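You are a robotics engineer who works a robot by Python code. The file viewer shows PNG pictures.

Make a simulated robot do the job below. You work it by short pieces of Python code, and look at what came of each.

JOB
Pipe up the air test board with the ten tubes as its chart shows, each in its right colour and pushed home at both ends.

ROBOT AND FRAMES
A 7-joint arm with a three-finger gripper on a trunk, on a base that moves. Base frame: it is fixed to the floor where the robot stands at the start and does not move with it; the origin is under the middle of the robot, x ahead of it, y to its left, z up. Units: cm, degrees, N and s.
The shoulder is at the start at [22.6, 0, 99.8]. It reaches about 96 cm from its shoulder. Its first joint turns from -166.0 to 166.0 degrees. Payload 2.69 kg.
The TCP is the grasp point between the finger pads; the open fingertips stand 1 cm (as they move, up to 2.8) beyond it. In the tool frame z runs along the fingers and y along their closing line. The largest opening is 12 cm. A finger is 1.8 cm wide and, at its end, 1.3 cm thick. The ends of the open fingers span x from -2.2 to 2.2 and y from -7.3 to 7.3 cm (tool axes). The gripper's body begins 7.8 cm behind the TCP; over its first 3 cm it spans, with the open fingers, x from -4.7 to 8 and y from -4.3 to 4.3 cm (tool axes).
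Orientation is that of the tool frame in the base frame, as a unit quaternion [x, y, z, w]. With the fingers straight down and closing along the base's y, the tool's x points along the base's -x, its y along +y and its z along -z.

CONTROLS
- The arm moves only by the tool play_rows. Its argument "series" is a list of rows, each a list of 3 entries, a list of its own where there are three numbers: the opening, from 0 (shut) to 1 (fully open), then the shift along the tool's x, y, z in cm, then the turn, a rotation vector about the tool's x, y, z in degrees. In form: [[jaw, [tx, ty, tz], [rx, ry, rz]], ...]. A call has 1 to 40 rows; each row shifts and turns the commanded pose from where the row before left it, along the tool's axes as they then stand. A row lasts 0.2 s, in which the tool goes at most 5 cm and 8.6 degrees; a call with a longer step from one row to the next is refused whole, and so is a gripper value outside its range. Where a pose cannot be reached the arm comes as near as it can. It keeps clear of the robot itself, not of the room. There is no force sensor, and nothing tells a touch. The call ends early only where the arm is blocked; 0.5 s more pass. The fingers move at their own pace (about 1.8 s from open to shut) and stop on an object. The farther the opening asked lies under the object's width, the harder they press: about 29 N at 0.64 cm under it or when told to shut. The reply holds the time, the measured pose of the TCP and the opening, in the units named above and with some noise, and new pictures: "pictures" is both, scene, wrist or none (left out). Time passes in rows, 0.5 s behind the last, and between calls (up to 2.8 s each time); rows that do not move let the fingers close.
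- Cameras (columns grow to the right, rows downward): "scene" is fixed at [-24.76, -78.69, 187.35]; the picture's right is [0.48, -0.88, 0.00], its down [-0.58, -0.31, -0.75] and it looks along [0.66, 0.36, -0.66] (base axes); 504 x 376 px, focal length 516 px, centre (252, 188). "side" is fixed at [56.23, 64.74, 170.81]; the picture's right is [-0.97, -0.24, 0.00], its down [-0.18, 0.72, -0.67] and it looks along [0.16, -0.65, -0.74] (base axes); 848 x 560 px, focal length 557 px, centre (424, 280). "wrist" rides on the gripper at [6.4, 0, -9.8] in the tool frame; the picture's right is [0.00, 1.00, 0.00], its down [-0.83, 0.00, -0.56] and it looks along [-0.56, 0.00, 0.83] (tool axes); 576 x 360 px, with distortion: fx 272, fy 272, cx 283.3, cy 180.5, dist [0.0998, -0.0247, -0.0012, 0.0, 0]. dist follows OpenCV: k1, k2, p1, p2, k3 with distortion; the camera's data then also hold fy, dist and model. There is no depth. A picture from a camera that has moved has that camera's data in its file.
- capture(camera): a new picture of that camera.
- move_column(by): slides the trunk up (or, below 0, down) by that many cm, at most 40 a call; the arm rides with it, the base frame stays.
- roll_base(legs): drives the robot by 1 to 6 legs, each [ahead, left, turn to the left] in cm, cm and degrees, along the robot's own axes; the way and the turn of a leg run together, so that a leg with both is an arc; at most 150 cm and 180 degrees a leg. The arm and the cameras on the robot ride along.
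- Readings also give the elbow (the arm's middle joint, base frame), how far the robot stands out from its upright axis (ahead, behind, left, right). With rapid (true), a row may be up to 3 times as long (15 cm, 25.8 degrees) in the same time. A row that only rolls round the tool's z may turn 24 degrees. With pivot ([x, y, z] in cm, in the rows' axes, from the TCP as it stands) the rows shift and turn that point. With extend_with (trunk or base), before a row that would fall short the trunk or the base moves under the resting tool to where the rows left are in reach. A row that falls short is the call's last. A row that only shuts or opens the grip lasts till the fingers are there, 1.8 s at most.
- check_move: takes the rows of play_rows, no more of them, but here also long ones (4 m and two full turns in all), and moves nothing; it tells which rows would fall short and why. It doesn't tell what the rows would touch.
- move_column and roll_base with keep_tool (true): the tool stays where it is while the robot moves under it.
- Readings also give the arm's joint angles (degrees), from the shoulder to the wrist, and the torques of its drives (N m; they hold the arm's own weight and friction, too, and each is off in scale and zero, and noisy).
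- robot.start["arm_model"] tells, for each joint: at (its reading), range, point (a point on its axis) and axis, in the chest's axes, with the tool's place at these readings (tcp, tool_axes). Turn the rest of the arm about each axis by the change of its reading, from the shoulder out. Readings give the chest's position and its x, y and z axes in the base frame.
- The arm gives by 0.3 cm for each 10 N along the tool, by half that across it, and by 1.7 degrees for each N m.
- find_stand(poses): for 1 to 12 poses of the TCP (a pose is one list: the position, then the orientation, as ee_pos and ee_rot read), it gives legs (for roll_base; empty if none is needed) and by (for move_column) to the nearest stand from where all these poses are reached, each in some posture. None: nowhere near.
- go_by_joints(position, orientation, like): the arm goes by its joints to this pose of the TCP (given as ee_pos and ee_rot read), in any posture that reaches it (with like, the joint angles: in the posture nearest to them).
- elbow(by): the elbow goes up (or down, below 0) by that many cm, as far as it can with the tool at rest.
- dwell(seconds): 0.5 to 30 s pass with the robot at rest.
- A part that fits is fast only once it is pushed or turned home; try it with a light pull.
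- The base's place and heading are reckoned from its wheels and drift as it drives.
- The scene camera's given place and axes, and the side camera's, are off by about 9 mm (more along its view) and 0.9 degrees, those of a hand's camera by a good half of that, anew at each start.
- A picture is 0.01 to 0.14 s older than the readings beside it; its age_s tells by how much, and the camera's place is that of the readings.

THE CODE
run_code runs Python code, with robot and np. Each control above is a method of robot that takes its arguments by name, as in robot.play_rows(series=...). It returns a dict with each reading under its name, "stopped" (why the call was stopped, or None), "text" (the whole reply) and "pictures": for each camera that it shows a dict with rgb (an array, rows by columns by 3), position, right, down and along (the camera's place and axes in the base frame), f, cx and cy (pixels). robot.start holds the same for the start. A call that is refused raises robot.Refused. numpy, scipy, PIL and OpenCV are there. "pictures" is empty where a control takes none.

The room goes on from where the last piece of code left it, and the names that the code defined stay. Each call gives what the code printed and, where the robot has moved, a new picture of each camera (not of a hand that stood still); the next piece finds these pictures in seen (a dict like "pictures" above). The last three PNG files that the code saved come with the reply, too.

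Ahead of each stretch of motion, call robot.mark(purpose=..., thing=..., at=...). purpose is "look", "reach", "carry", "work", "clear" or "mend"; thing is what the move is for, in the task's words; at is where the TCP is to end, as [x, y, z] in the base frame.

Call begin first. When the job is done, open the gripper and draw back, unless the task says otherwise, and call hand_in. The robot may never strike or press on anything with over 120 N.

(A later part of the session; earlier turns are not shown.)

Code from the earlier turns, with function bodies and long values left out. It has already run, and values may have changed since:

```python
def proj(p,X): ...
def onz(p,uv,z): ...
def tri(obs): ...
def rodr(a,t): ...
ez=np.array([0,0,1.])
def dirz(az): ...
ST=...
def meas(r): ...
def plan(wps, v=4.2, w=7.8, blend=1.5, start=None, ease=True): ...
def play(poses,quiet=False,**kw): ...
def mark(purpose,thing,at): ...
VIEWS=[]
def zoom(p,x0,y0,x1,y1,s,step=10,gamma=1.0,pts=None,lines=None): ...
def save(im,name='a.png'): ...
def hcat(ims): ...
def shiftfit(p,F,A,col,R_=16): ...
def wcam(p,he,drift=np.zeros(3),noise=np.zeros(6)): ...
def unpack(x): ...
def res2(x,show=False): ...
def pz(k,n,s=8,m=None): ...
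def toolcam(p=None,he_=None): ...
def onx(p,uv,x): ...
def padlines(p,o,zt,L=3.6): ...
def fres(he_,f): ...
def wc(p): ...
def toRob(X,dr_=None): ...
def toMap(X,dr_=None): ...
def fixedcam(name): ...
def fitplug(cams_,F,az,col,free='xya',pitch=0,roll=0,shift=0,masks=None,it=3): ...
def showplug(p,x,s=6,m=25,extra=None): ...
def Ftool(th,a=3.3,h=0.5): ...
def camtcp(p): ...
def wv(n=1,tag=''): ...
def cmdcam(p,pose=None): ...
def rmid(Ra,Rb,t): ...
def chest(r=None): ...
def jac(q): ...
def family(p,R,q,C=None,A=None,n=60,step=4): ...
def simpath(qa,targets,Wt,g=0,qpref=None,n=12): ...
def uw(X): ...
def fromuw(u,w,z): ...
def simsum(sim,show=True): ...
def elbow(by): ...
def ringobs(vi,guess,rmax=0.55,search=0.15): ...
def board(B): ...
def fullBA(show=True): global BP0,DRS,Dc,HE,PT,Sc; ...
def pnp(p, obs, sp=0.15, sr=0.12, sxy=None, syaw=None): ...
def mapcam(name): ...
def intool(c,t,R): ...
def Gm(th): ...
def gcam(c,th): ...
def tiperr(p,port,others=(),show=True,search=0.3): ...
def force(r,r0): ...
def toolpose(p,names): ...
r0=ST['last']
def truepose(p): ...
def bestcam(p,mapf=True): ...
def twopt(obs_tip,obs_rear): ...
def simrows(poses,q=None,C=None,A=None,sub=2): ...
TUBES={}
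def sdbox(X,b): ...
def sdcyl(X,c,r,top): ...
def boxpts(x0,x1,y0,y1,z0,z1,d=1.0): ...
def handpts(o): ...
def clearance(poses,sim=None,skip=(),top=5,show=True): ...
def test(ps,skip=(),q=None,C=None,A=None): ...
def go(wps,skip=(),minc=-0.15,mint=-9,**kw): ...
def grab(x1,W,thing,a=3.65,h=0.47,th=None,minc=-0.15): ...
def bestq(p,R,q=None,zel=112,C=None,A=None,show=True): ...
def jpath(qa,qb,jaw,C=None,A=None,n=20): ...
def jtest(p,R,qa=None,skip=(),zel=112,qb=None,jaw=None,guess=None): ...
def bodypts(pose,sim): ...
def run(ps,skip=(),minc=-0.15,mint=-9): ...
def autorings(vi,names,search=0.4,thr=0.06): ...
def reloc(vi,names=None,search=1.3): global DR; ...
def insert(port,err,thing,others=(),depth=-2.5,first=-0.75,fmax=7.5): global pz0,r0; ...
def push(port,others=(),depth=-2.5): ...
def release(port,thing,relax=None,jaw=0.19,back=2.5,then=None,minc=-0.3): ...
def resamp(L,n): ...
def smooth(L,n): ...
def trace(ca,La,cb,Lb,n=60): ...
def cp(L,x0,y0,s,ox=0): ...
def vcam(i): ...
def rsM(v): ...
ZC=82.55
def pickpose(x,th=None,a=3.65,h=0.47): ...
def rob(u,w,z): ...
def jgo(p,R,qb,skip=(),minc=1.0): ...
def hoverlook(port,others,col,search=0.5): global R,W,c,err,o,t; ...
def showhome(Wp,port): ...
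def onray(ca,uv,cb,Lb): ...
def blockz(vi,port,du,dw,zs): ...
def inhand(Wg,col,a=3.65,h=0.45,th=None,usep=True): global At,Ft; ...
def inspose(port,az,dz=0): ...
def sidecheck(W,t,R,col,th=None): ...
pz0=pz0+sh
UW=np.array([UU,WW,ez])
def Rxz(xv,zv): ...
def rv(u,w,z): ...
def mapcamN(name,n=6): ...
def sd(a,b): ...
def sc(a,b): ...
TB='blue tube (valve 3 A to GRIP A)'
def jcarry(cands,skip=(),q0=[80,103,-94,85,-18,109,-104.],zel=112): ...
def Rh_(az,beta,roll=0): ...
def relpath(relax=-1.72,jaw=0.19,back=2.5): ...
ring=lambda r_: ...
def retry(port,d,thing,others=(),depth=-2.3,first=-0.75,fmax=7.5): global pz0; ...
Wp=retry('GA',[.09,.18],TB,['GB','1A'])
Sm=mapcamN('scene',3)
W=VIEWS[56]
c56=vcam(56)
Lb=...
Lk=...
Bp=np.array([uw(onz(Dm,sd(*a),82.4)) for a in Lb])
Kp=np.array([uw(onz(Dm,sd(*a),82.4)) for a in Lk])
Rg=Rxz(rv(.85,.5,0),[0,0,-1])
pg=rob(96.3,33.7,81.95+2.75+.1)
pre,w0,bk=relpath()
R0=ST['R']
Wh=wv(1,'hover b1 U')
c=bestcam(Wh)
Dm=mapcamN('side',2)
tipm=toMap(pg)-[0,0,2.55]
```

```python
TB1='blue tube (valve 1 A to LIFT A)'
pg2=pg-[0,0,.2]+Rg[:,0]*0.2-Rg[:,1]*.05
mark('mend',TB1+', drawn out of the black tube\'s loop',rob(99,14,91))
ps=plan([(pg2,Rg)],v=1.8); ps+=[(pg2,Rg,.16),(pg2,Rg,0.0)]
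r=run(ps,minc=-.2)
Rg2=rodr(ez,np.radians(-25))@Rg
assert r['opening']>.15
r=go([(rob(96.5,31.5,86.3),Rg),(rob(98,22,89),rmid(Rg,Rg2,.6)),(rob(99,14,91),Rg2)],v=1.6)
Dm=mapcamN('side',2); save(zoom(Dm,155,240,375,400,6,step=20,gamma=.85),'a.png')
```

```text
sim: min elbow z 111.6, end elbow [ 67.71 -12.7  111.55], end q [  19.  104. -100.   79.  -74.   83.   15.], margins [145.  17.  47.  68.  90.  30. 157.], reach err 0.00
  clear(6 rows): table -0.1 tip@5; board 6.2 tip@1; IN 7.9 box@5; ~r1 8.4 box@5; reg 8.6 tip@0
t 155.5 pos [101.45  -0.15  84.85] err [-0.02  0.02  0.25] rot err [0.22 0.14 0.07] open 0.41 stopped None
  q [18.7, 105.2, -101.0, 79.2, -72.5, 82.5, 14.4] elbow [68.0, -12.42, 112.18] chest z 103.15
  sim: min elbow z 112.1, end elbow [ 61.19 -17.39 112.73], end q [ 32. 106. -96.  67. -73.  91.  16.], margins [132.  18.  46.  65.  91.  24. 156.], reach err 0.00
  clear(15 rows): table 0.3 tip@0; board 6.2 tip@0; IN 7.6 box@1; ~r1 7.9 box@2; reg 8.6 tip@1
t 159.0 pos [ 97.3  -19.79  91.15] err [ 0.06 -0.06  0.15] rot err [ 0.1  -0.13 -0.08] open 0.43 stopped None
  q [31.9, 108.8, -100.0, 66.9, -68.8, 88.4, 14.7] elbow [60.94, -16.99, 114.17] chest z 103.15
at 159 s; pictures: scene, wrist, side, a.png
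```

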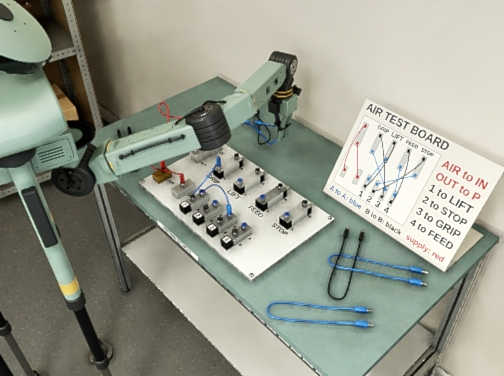

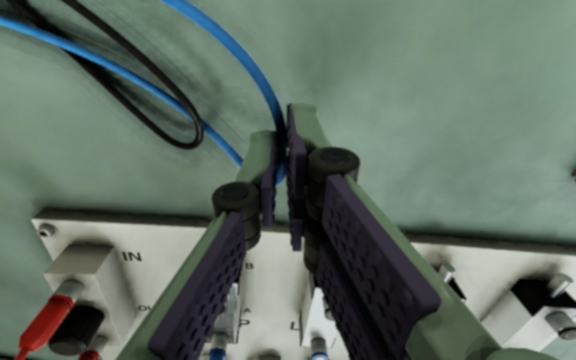

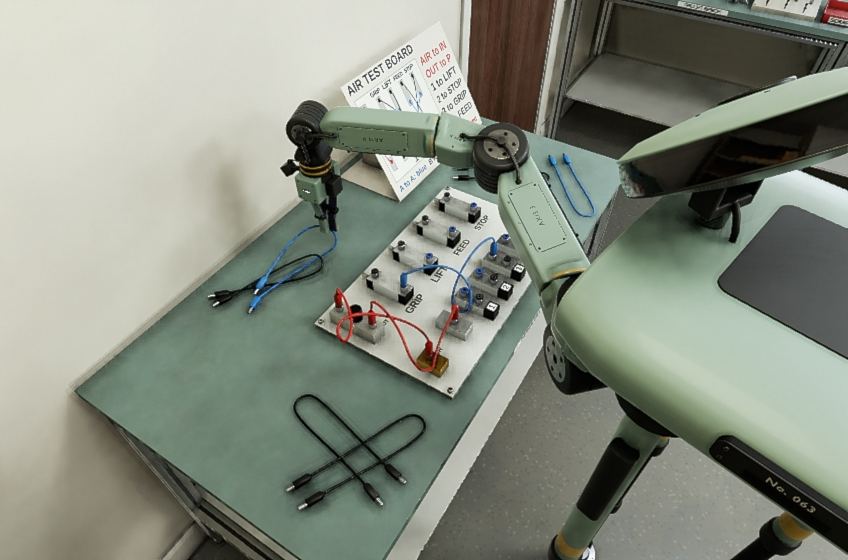

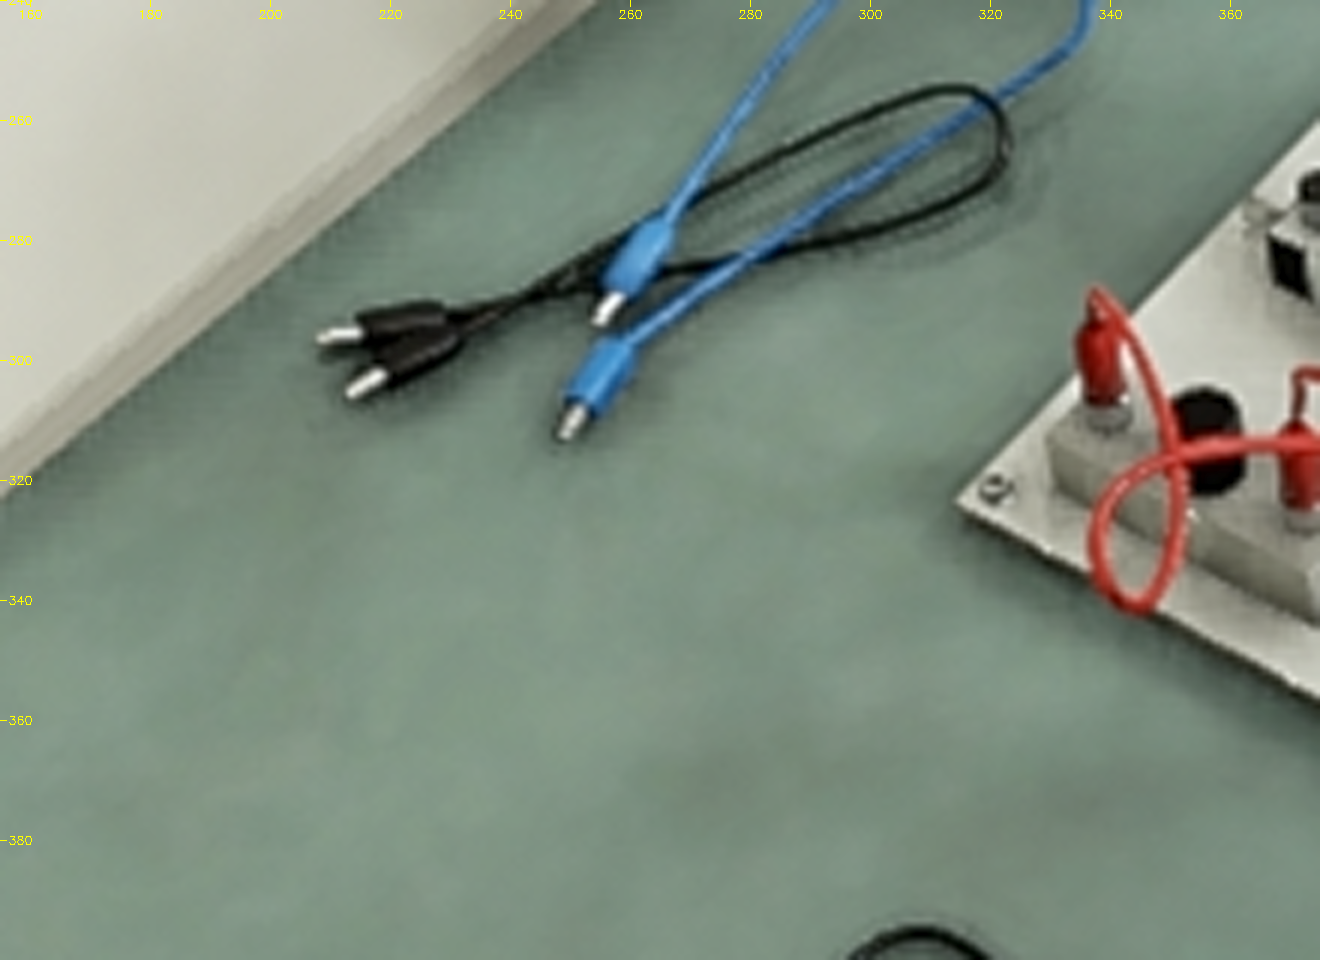

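```python
R0=ST['R']; mark('mend',TB1+', drawn out of the black tube\'s loop',rob(97,13,117))
Rg3=rodr(rv(0,1,0),np.radians(-20))@R0; print(UW@Rg3)
r=go([(rob(98.5,16,101),rmid(R0,Rg3,.4)),(rob(97,13,117),Rg3)],v=2.2)
Dm=mapcamN('side',2); Sm=mapcamN('scene',2); save(hcat([zoom(Dm,195,130,385,330,4,step=20,gamma=.85),zoom(Sm,220,40,330,180,5,step=20,gamma=.85)]),'a.png')
```

```text
[[ 0.94  0.08  0.34]
 [ 0.08 -1.   -0.  ]
 [ 0.34  0.03 -0.94]]
  sim: min elbow z 114.4, end elbow [ 56.89 -16.59 119.76], end q [ 38. 115. -66.  65. -83. 103.  16.], margins [126.   9.  48.  63.  81.  12. 152.], reach err 0.00
  clear(14 rows): table 7.2 tip@0; wall 8.9 cam@0; board 10.3 tip@0; c1 12.1 tip@0; c2 12.2 tip@0
t 162.6 pos [ 95.1  -20.09 117.13] err [ 0.08 -0.09  0.13] rot err [-0.16 -0.04 -0.09] open 0.33 stopped None
  q [39.5, 118.4, -70.5, 65.6, -77.3, 98.9, 15.3] elbow [55.88, -15.83, 121.57] chest z 103.35
at 163 s; pictures: scene, wrist, side, a.png
```

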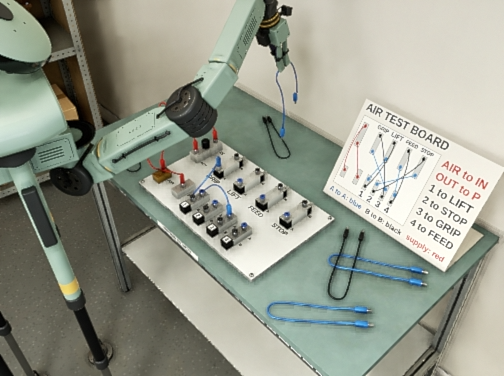

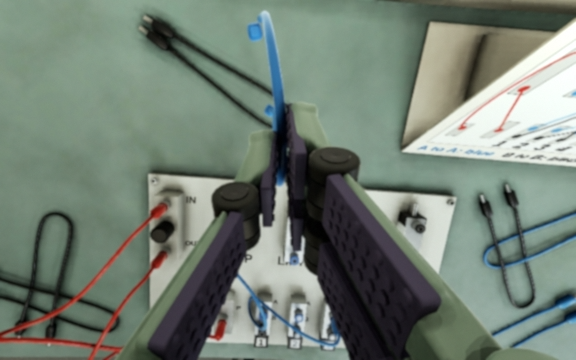

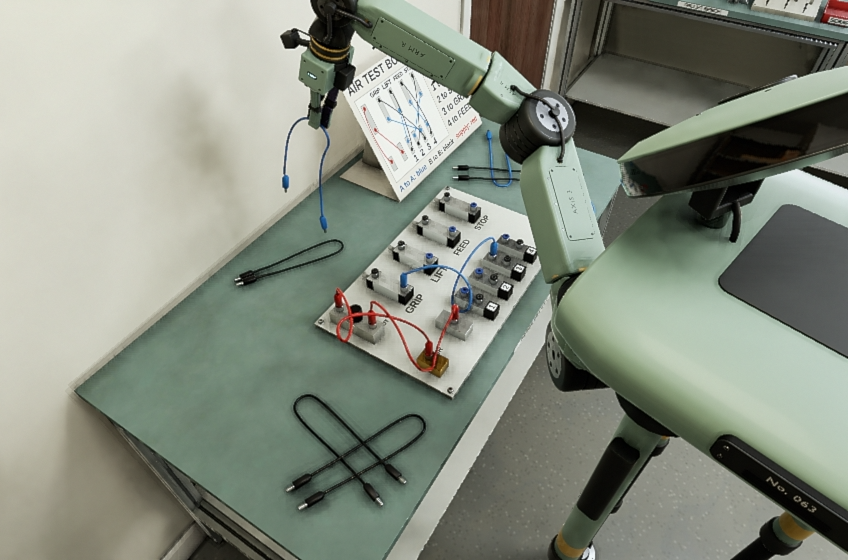

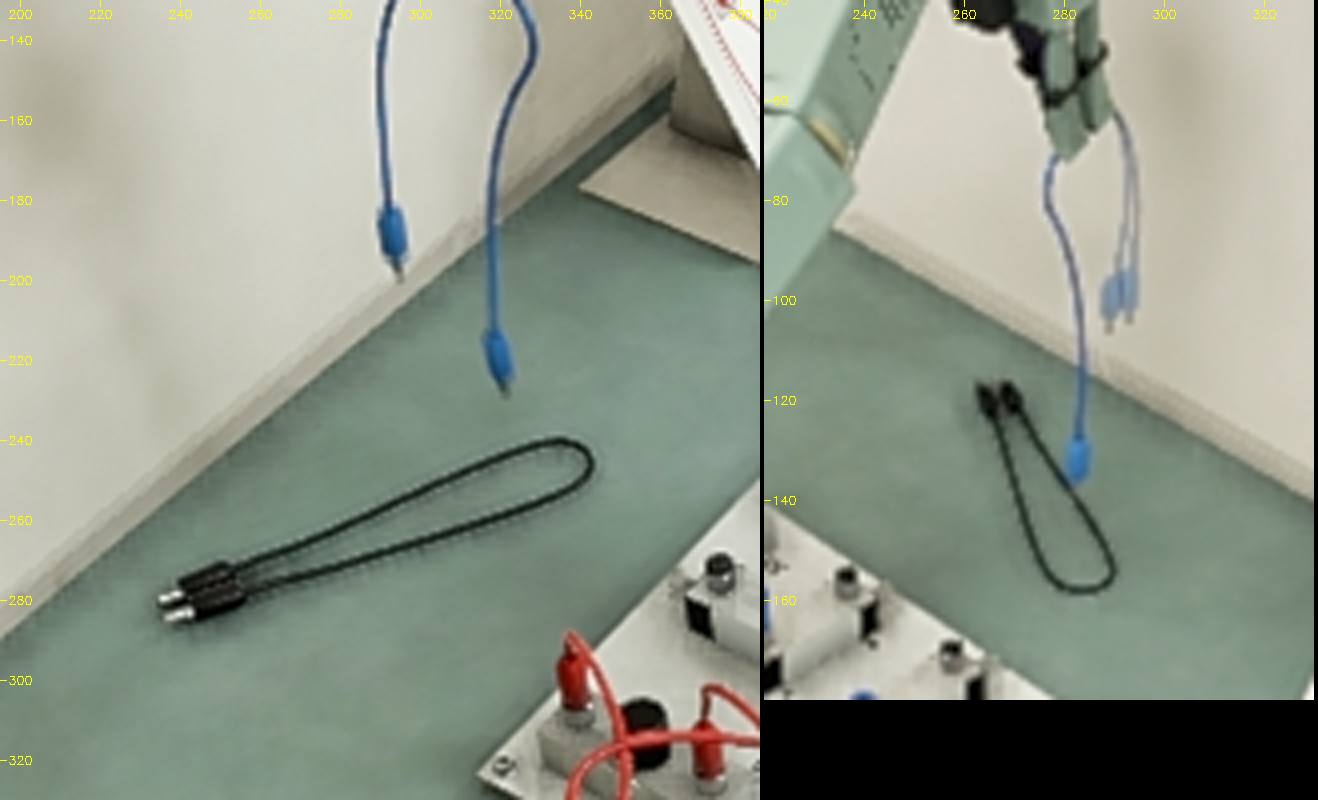

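```python
W=wv(1,'b1 hanging'); c=bestcam(W); Dm=mapcamN('side',1); Sm=mapcamN('scene',1)
save(hcat([zoom(Dm,395,225,515,330,6,step=10,gamma=.85),zoom(Sm,185,150,245,225,8,step=10,gamma=.85)]),'b.png')
save(zoom(W,120,170,400,360,4,step=20),'c.png')
a=tri([(Dm,cp([(505,395)],195,130,4)[0]),(Sm,cp([(1078,495)],220,40,5,764)[0])]); b=tri([(Dm,cp([(400,282)],195,130,4)[0]),(Sm,cp([(1120,325)],220,40,5,764)[0])]); print(uw(a[0]),a[1],uw(b[0]),b[1],uw(toMap(ST['p'])))
Lk=cp([(232,574),(330,528),(430,484),(510,450),(560,440),(590,460),(575,492),(500,520),(400,550),(300,582),(245,595)],195,130,4)
Kp=np.array([uw(onz(Dm,np.array(a),82.3)) for a in Lk]); print(Kp[:,:2].round(1).tolist())
for a in [(158,602),(163,617)]: print(uw(onz(Dm,np.array(cp([a],195,130,4)[0]),ZC)))
```

```text
view 60 b1 hanging cam-cmd [-0.16 -0.17  0.21] [-0.15 -0.05  0.06]
[100.6   13.96  87.73] [np.float64(1.6626962218514159), np.float64(1.1172650046837116)] [105.25  16.13  96.53] [np.float64(4.058412292376639), np.float64(2.6177429228217797)] [ 97.  13. 117.]
[[109.1, 28.7], [106.9, 23.2], [104.4, 17.6], [102.3, 13.0], [100.4, 10.8], [97.8, 11.2], [97.0, 13.8], [99.2, 17.7], [102.4, 22.5], [105.5, 27.2], [107.3, 29.5]]
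[110.79  32.51  82.55]
[109.76  33.16  82.55]
at 166 s; pictures: b.png, c.png
```

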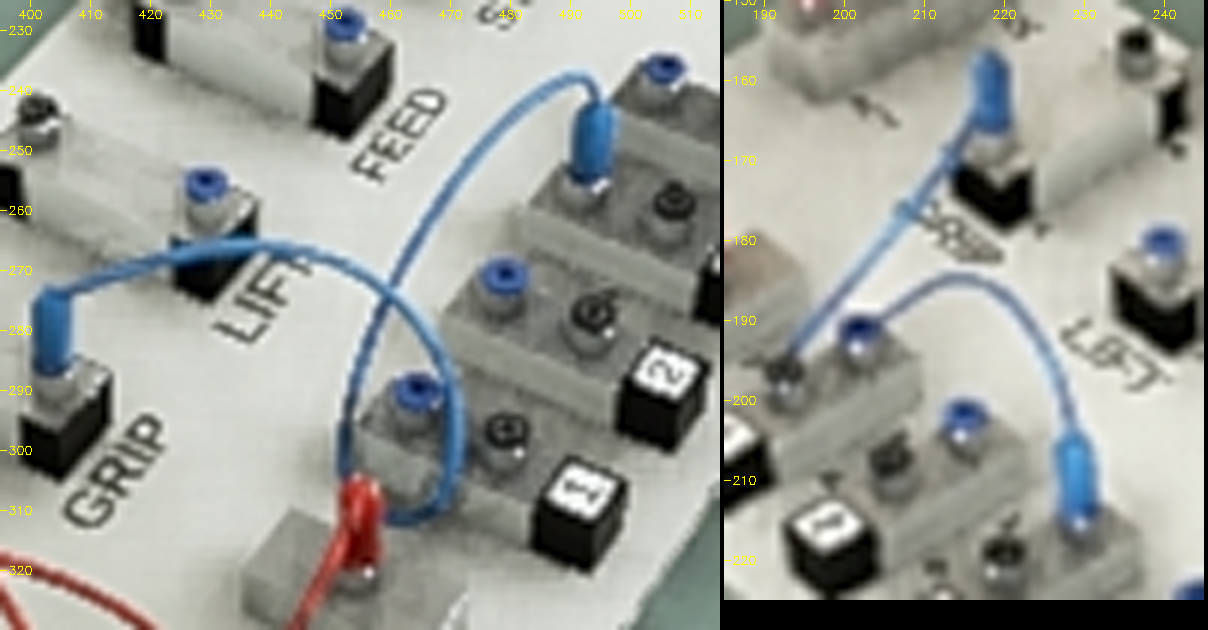

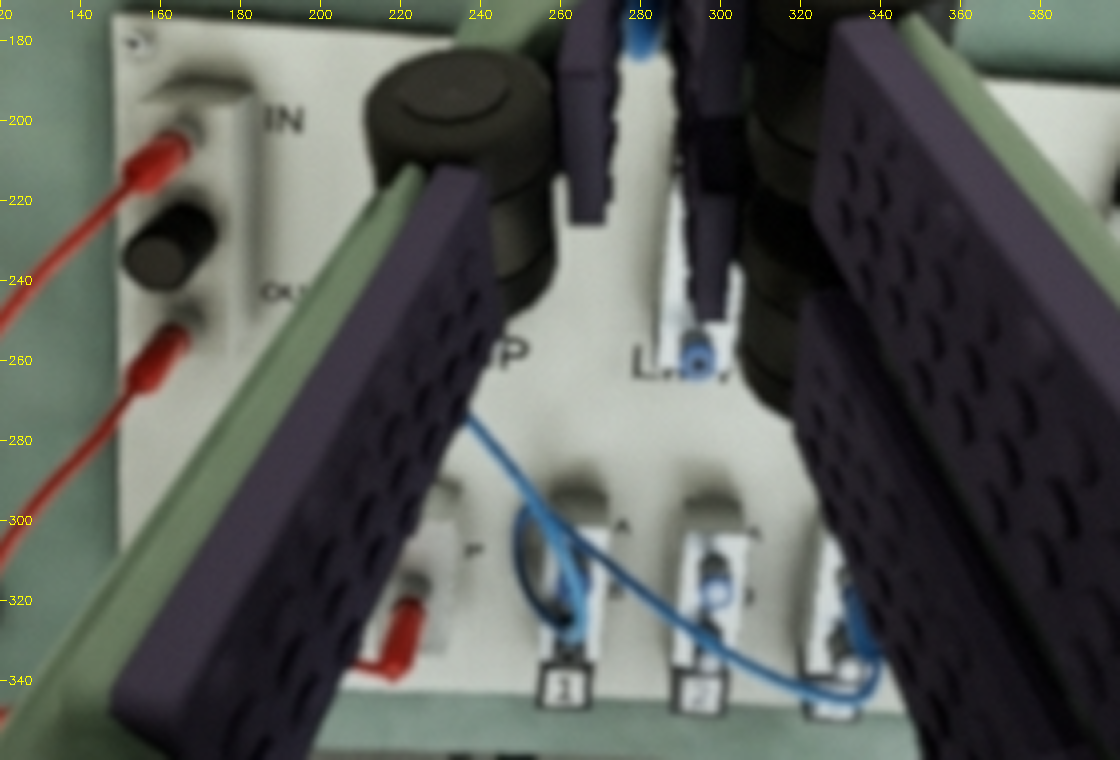

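```python
R0=ST['R']; Rl=rodr(rv(0,1,0),np.radians(8))@R0
wp=[(rob(90,12.5,113.5),R0),(rob(90,18,110.8),R0),(rob(91,26,108),R0),(rob(92,34.5,103.3),R0),(rob(93,41,100),R0),(rob(94,46.5,95.5),Rl),(rob(95,50.5,90.5),Rl),(rob(95.5,52,85.9),Rl)]
mark('mend',TB1+', laid down clear of the black tube',wp[-1][0])
ps=plan(wp,v=2.2,blend=1.5); sim,a,b=test(ps); r=run(ps)
Dm=mapcamN('side',2); Sm=mapcamN('scene',2); save(hcat([zoom(Dm,175,225,365,385,5,step=20,gamma=.85),zoom(Sm,190,80,300,170,4,step=20,gamma=.85)]),'a.png')
```

```text
sim: min elbow z 106.7, end elbow [ 74.77  -4.79 106.66], end q [  2.  95. -88.  80. -96.  88.  60.], margins [113.   8.  59.  48.  68.  14. 112.], reach err 0.00
  clear(29 rows): table 0.8 tip@28; ~r1 6.8 forearm@28; ~r2 6.9 elbow@28; ~b2 8.1 elbow@28; GA 9.5 elbow@28
  sim: min elbow z 106.7, end elbow [ 74.77  -4.79 106.66], end q [  2.  95. -88.  80. -96.  88.  60.], margins [113.   8.  59.  48.  68.  14. 112.], reach err 0.00
  clear(29 rows): table 0.8 tip@28; ~r1 6.8 forearm@28; ~r2 6.9 elbow@28; ~b2 8.1 elbow@28; GA 9.5 elbow@28
t 172.6 pos [106.42  17.11  86.04] err [-0.22 -0.15  0.14] rot err [ 0.16 -0.13  0.09] open 0.5 stopped None
  q [2.1, 100.4, -93.5, 81.1, -90.1, 83.1, 60.9] elbow [74.23, -4.94, 109.55] chest z 103.49
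at 173 s; pictures: scene, wrist, side, a.png
```

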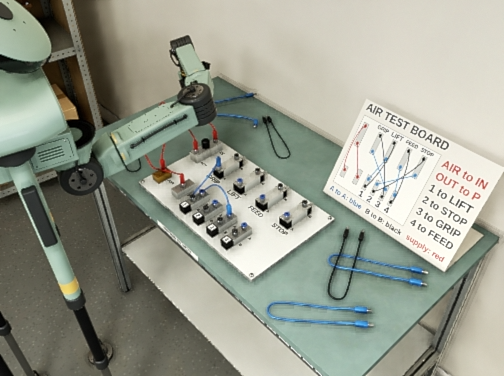

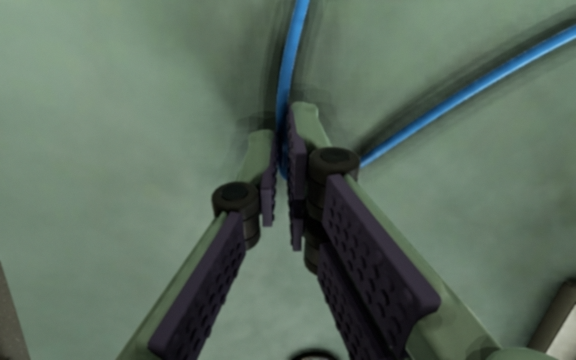

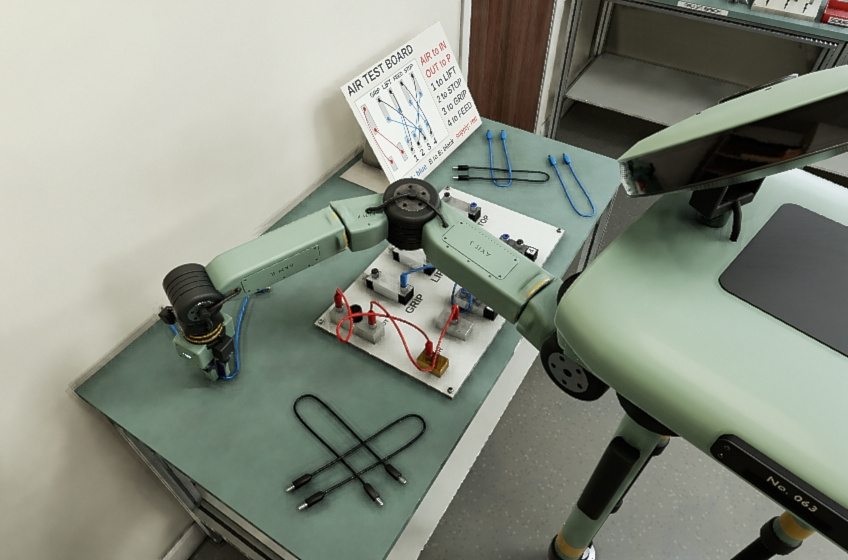

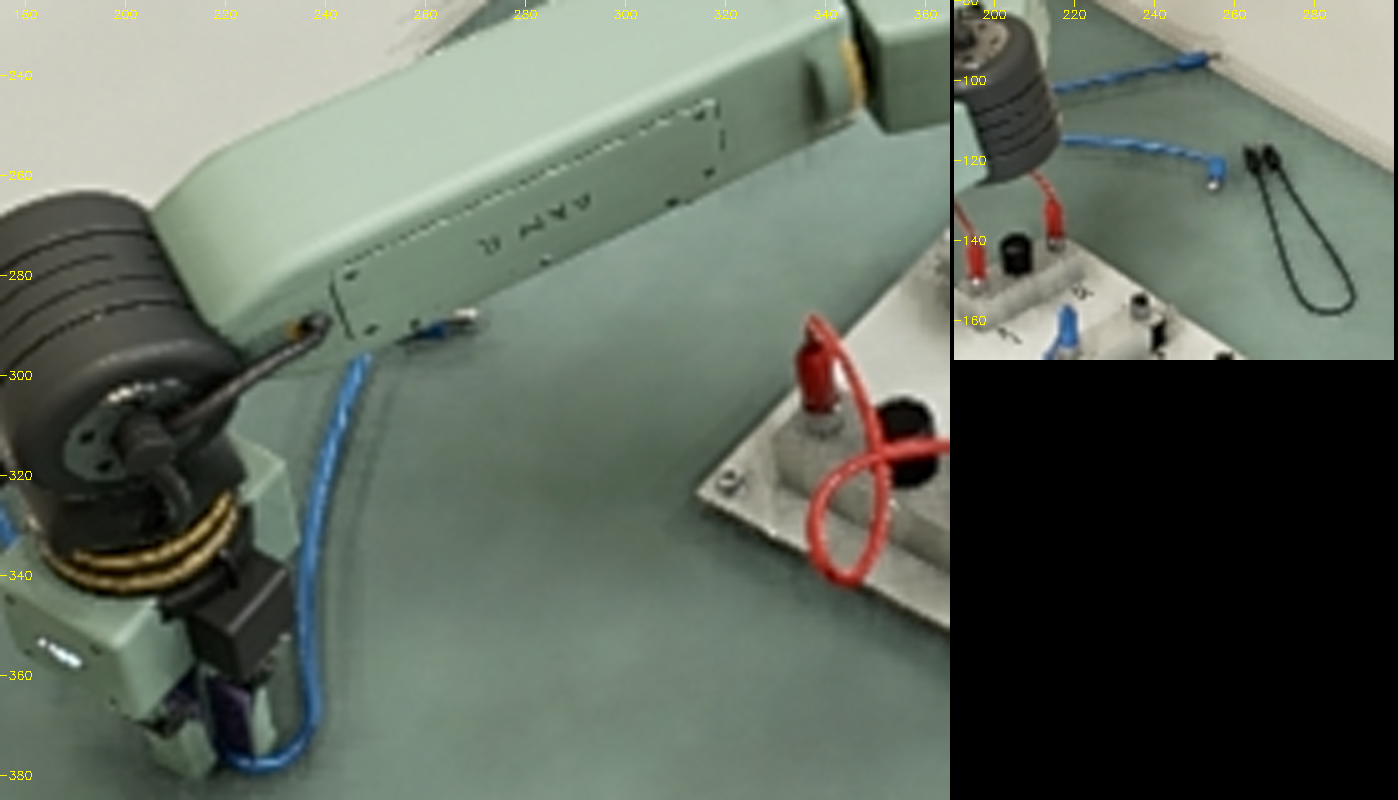

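```python
R0=ST['R']; Rl2=rodr(ez,np.radians(-30))@R0; pe=rob(88.5,57,85.6)
mark('mend',TB1+', laid down clear of the black tube',pe)
r=go([(pe,Rl2)],v=2.0)
Dm=mapcamN('side',2); Sm=mapcamN('scene',2); save(hcat([zoom(Dm,175,225,365,405,4,step=20,gamma=.85),zoom(Sm,190,80,300,170,6,step=20,gamma=.85)]),'a.png')
```

```text
sim: min elbow z 109.7, end elbow [ 76.14  -0.31 110.66], end q [ -6. 102. -96.  85. -89.  89. 102.], margins [158.  22.  51.  62.  74.  26.  70.], reach err 0.00
  clear(6 rows): table 0.5 tip@4; ~r1 7.0 forearm@5; ~r2 7.2 elbow@5; ~b2 11.1 elbow@0; P 12.4 upper@0
t 174.7 pos [101.58  24.2   86.02] err [-0.13 -0.11  0.42] rot err [ 0.33 -0.17  0.04] open 0.43 stopped None
  q [-5.4, 102.5, -95.4, 85.4, -88.5, 89.1, 101.8] elbow [76.16, -0.71, 110.88] chest z 103.48
at 175 s; pictures: scene, wrist, side, a.png
```

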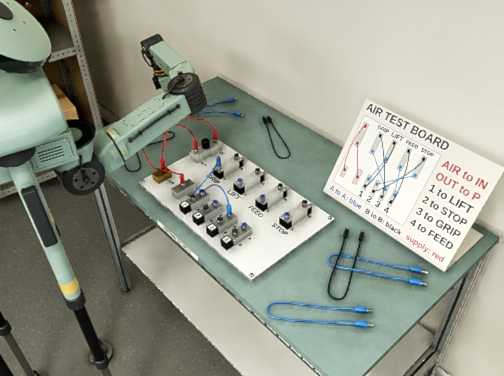

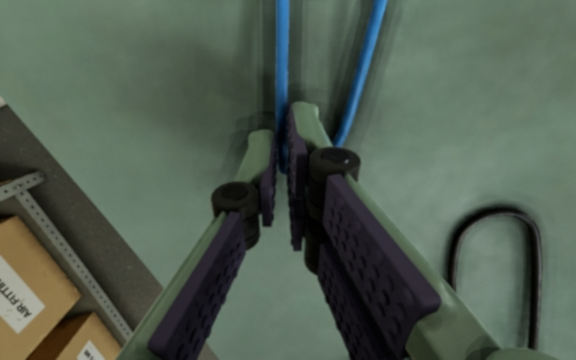

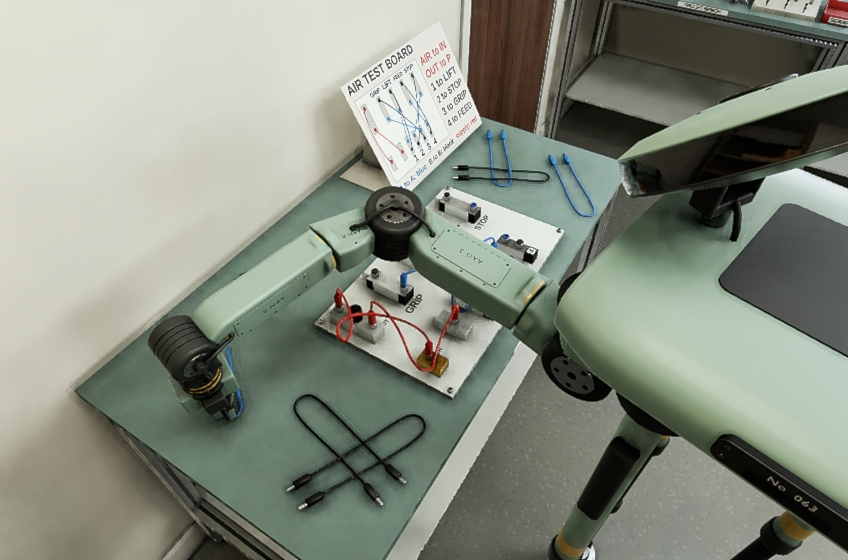

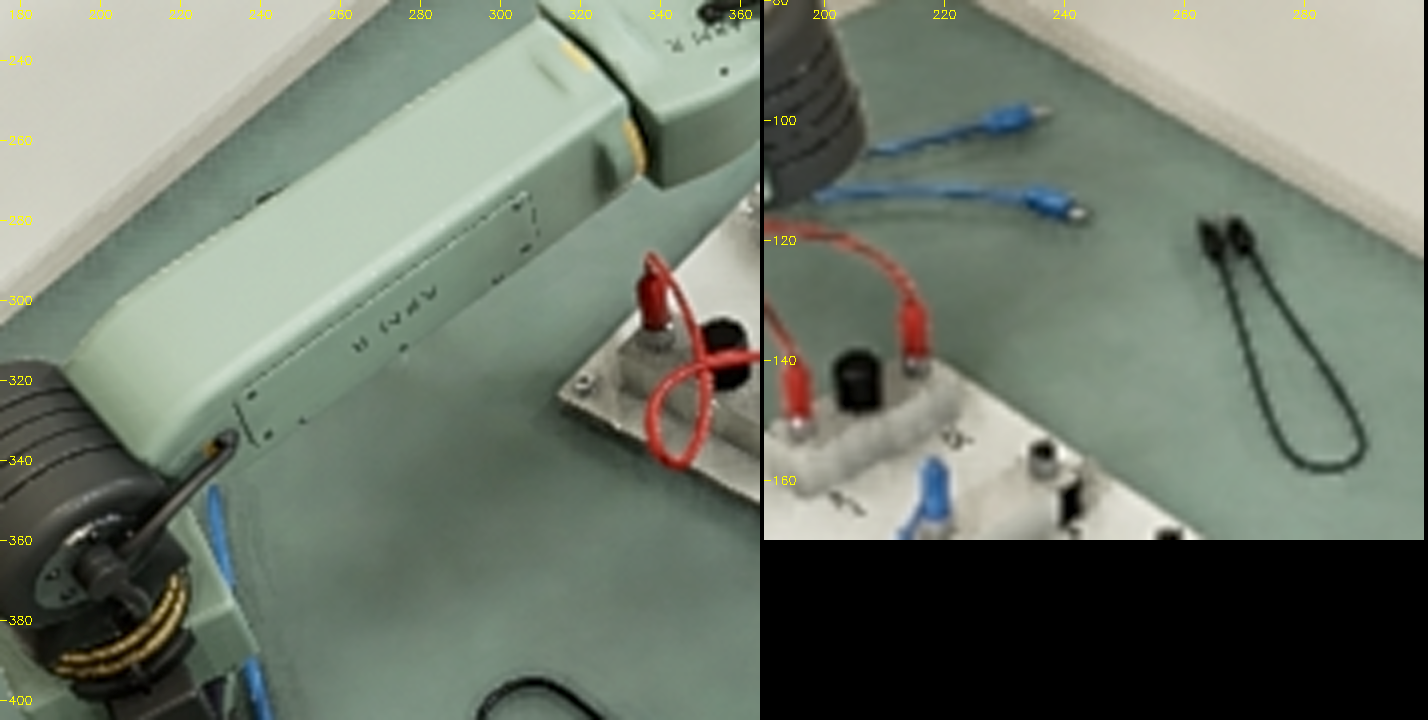

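```python
sk=np.array([.57,.82,0]); Rv=Rxz(-rv(*sk),[0,0,-1]); pS=rob(103.5,24.0,84.72)
p0,R0=ST['p'],ST['R']
ps=[(p0,R0,.15)]; ps+=plan([(p0+[0,0,6],R0),(rob(98,38,96),rmid(R0,Rv,.55)),(pS+[0,0,6],Rv),(pS+[0,0,3],Rv)],start=ps[-1],blend=1.5)
TK='black tube (valve 3 B to GRIP B)'
mark('reach',TK,ps[-1][0]); r=run(ps)
Wh=wv(1,'hover k3 legs'); c=bestcam(Wh); Dm=mapcamN('side',2)
save(zoom(Wh,150,0,450,260,4,step=20,gamma=.85,lines=[(proj(c,[fromuw(*x) for x in Kp[:3]]),(255,0,0)),(proj(c,[fromuw(*x) for x in Kp[-4:]]),(255,0,0))],pts=proj(c,[toMap(pS)-[0,0,2.5]])),'a.png')
```

```text
sim: min elbow z 109.2, end elbow [ 68.71 -12.38 109.2 ], end q [ 17.  99. -94.  56. -80.  92. 151.], margins [147.  17.  51.  54.  75.  17.  21.], reach err 0.00
  clear(18 rows): table 0.5 tip@0; ~r1 7.1 forearm@0; ~r2 7.3 elbow@0; wall 8.4 body@16; ~b2 9.6 elbow@17
t 179.5 pos [104.57 -11.83  87.93] err [-0.26 -0.03  0.21] rot err [ 0.25 -0.04  0.07] open 1.79 stopped None
  q [17.8, 100.2, -94.7, 57.0, -78.7, 91.6, 150.8] elbow [68.59, -12.77, 109.82] chest z 103.58
  view 61 hover k3 legs cam-cmd [-0.18  0.02  0.26] [0.28 0.03 0.1 ]
at 180 s; pictures: scene, wrist, side, a.png
```

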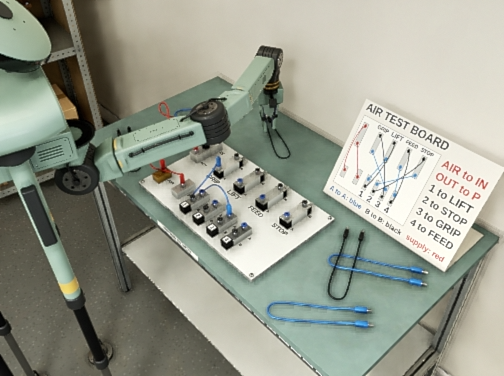

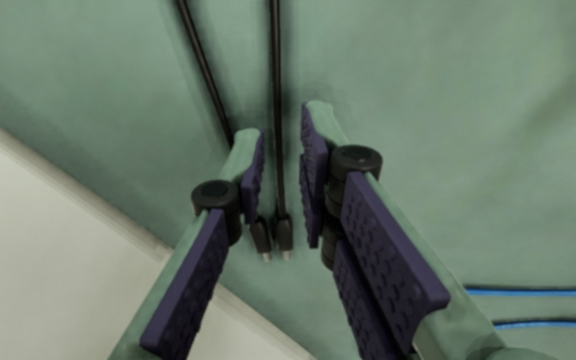

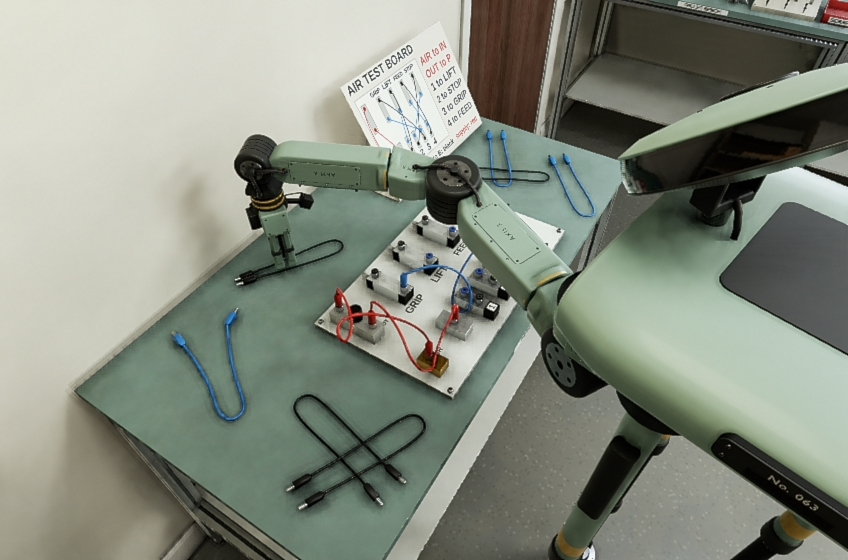

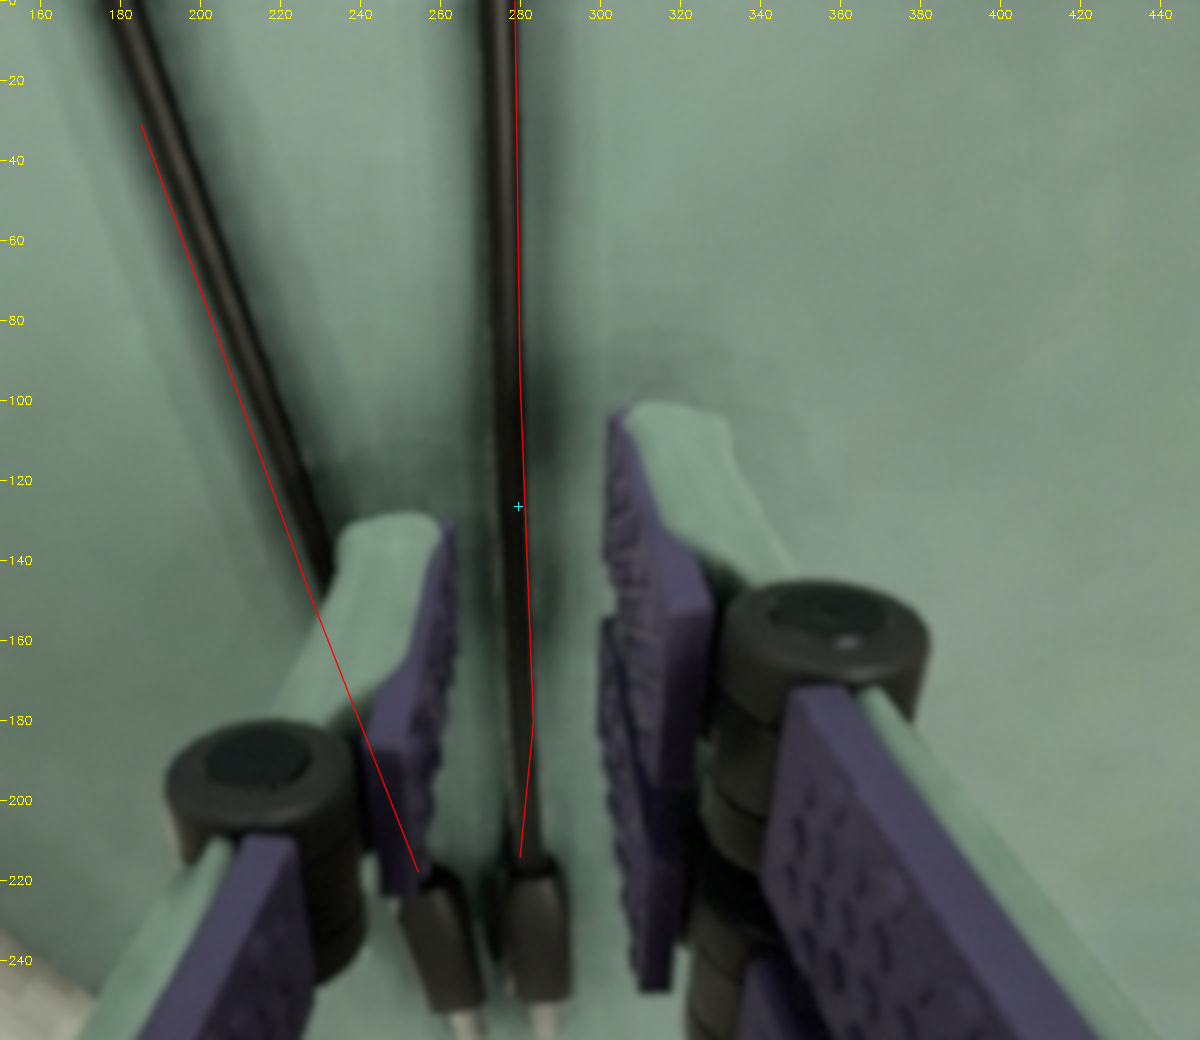

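```python
a_=onz(c,np.array([286,251]),ZC); b_=onz(c,np.array([283,214]),ZC); print(uw(a_),uw(b_))
s_=(a_-b_)/np.linalg.norm(a_-b_); xk,e,E=fitplug([c],b_+s_*2.9,np.degrees(np.arctan2(s_[1],s_[0])),'k',shift=4); print(xk,uw(xk[:3]),e)
pp,Rp=pickpose(xk); X_,Y_=Rv[:,0],Rv[:,1]; pS2=pS-[0,0,.1]
ps=plan([(pS2,Rv)],v=1.8); ps+=plan([(pS2-X_*1.5-Y_*.6,Rv,.27),(pS2-X_*4.3-Y_*1.45,Rv,.40)],start=ps[-1],v=1.0,blend=.5); ps+=[ps[-1]]
ps+=plan([(ps[-1][0]+[0,0,2],Rv,.36),(pp+[0,0,3],Rp,.22)],start=ps[-1],v=2.5,blend=.7)
mark('work',TK+', plugs parted',ps[-1][0]); r=run(ps,minc=-.2)
Wh=wv(1,'hover k3 near'); x1,e,E=fitplug([bestcam(Wh)],xk[:3],xk[3],'k',shift=14); print(x1,e,x1-xk)
save(showplug(bestcam(Wh),x1,5,70),'a.png')
```

```text
[109.01  32.69  82.55] [107.03  29.42  82.55]
[113.16  -4.47  82.55  40.46   0.     0.  ] [108.63  32.03  82.55] 0.9486157349561418
  sim: min elbow z 107.2, end elbow [ 68.18 -13.36 107.16], end q [ 19.  95. -87.  58. -76.  78. 146.], margins [145.  24.  50.  38.  83.  24.  21.], reach err 0.00
  clear(18 rows): table -0.1 tip@3; wall 4.8 body@12; ~b2 7.7 elbow@8; ~r2 9.6 elbow@10; GA 10.0 elbow@11
t 184.1 pos [110.34  -7.55  88.71] err [-0.05  0.01  0.29] rot err [ 0.12  0.1  -0.09] open 2.61 stopped None
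  q [19.1, 95.7, -87.5, 57.9, -75.4, 78.4, 146.6] elbow [68.32, -13.34, 107.06] chest z 103.57
  view 62 hover k3 near cam-cmd [-0.14  0.04  0.35] [ 0.22  0.03 -0.05]
[113.5   -3.11  82.55  45.14   0.     0.  ] 1.0747252831689902 [0.34 1.36 0.   4.68 0.   0.  ]
at 184 s; pictures: scene, wrist, side, a.png
```

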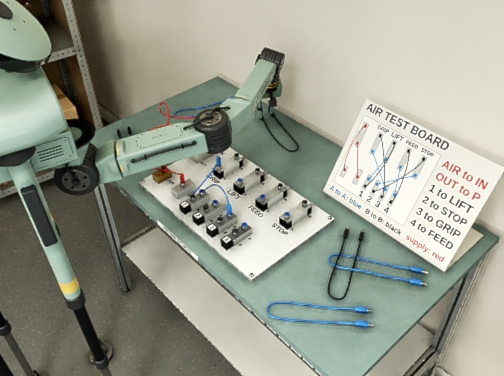

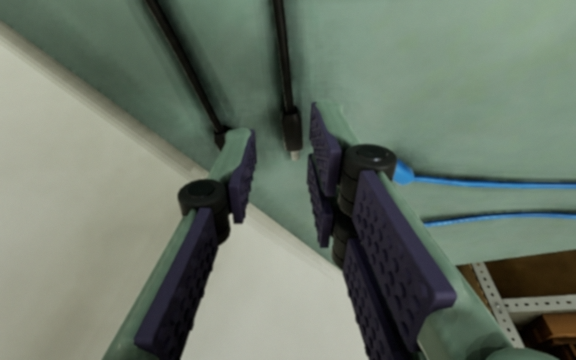

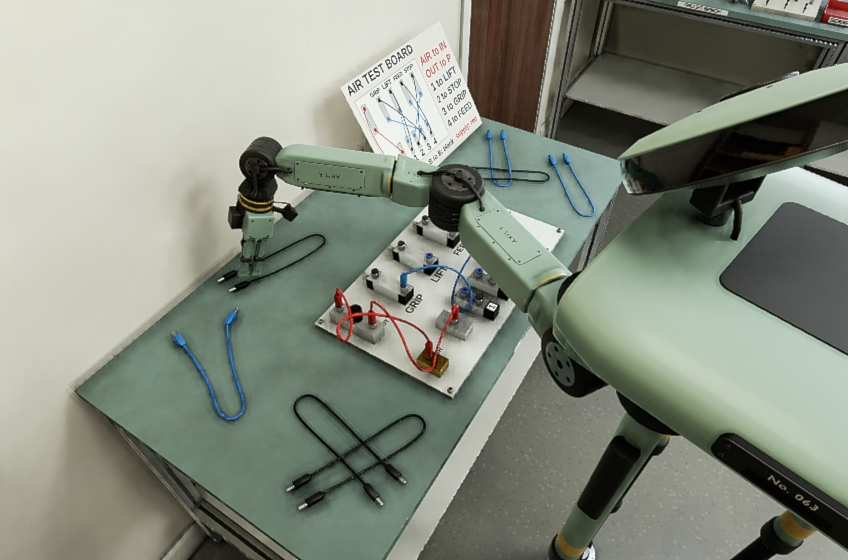

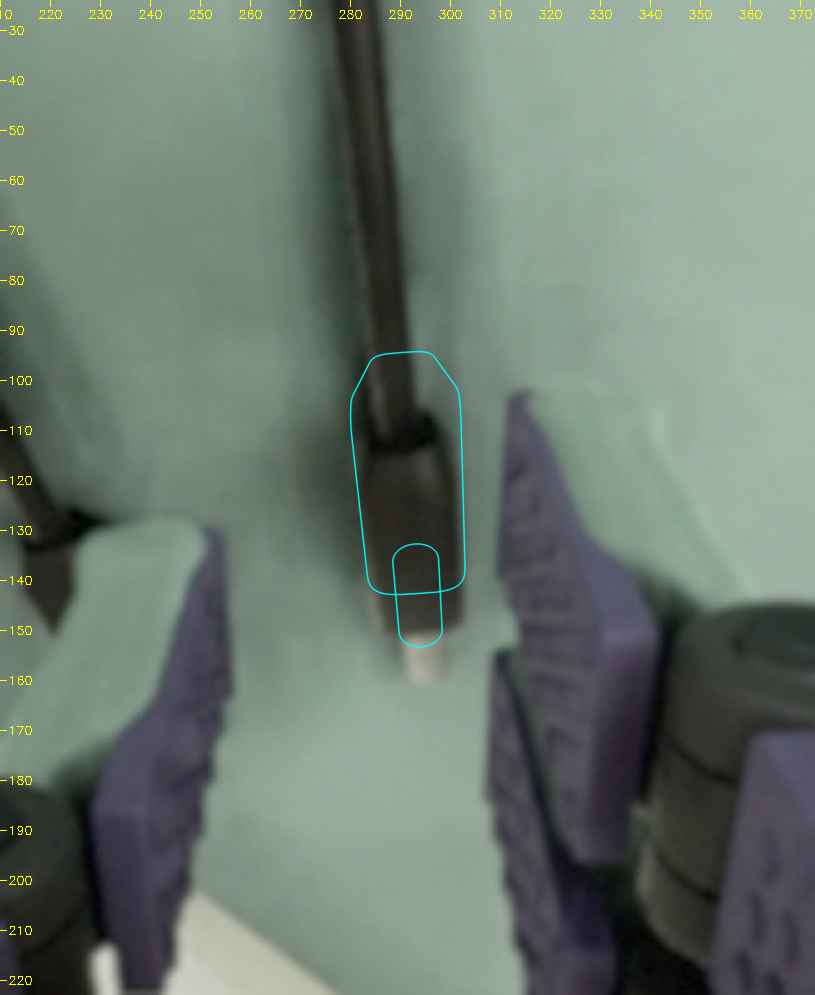

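```python
def manfit(c,tip,rear,col,**kw):
    a_=onz(c,np.array(tip,float),ZC); b_=onz(c,np.array(rear,float),ZC); s_=(a_-b_)/np.linalg.norm(a_-b_)
    x,e,E=fitplug([c],a_-s_*1.5,np.degrees(np.arctan2(s_[1],s_[0])),col,**kw); print('  fit',x,uw(x[:3]),round(e,2),'len',np.linalg.norm(a_-b_).round(2)); return x
c=bestcam(Wh); x1=manfit(c,(295,160),(290,109),'k')
Dm=mapcamN('side',2); xo=manfit(Dm,(217.5,282),(234,272),'k')
save(hcat([showplug(c,x1,6,30),showplug(Dm,x1,14,15),showplug(Dm,xo,14,15)]),'a.png')
```

```text
fit [114.04  -2.56  82.55  45.72   0.     0.  ] [108.85  34.12  82.55] 1.04 len 4.62
  fit [117.86  -4.86  82.55  52.42   0.     0.  ] [113.2   33.17  82.55] 0.25 len 4.13
at 184 s; pictures: a.png
```

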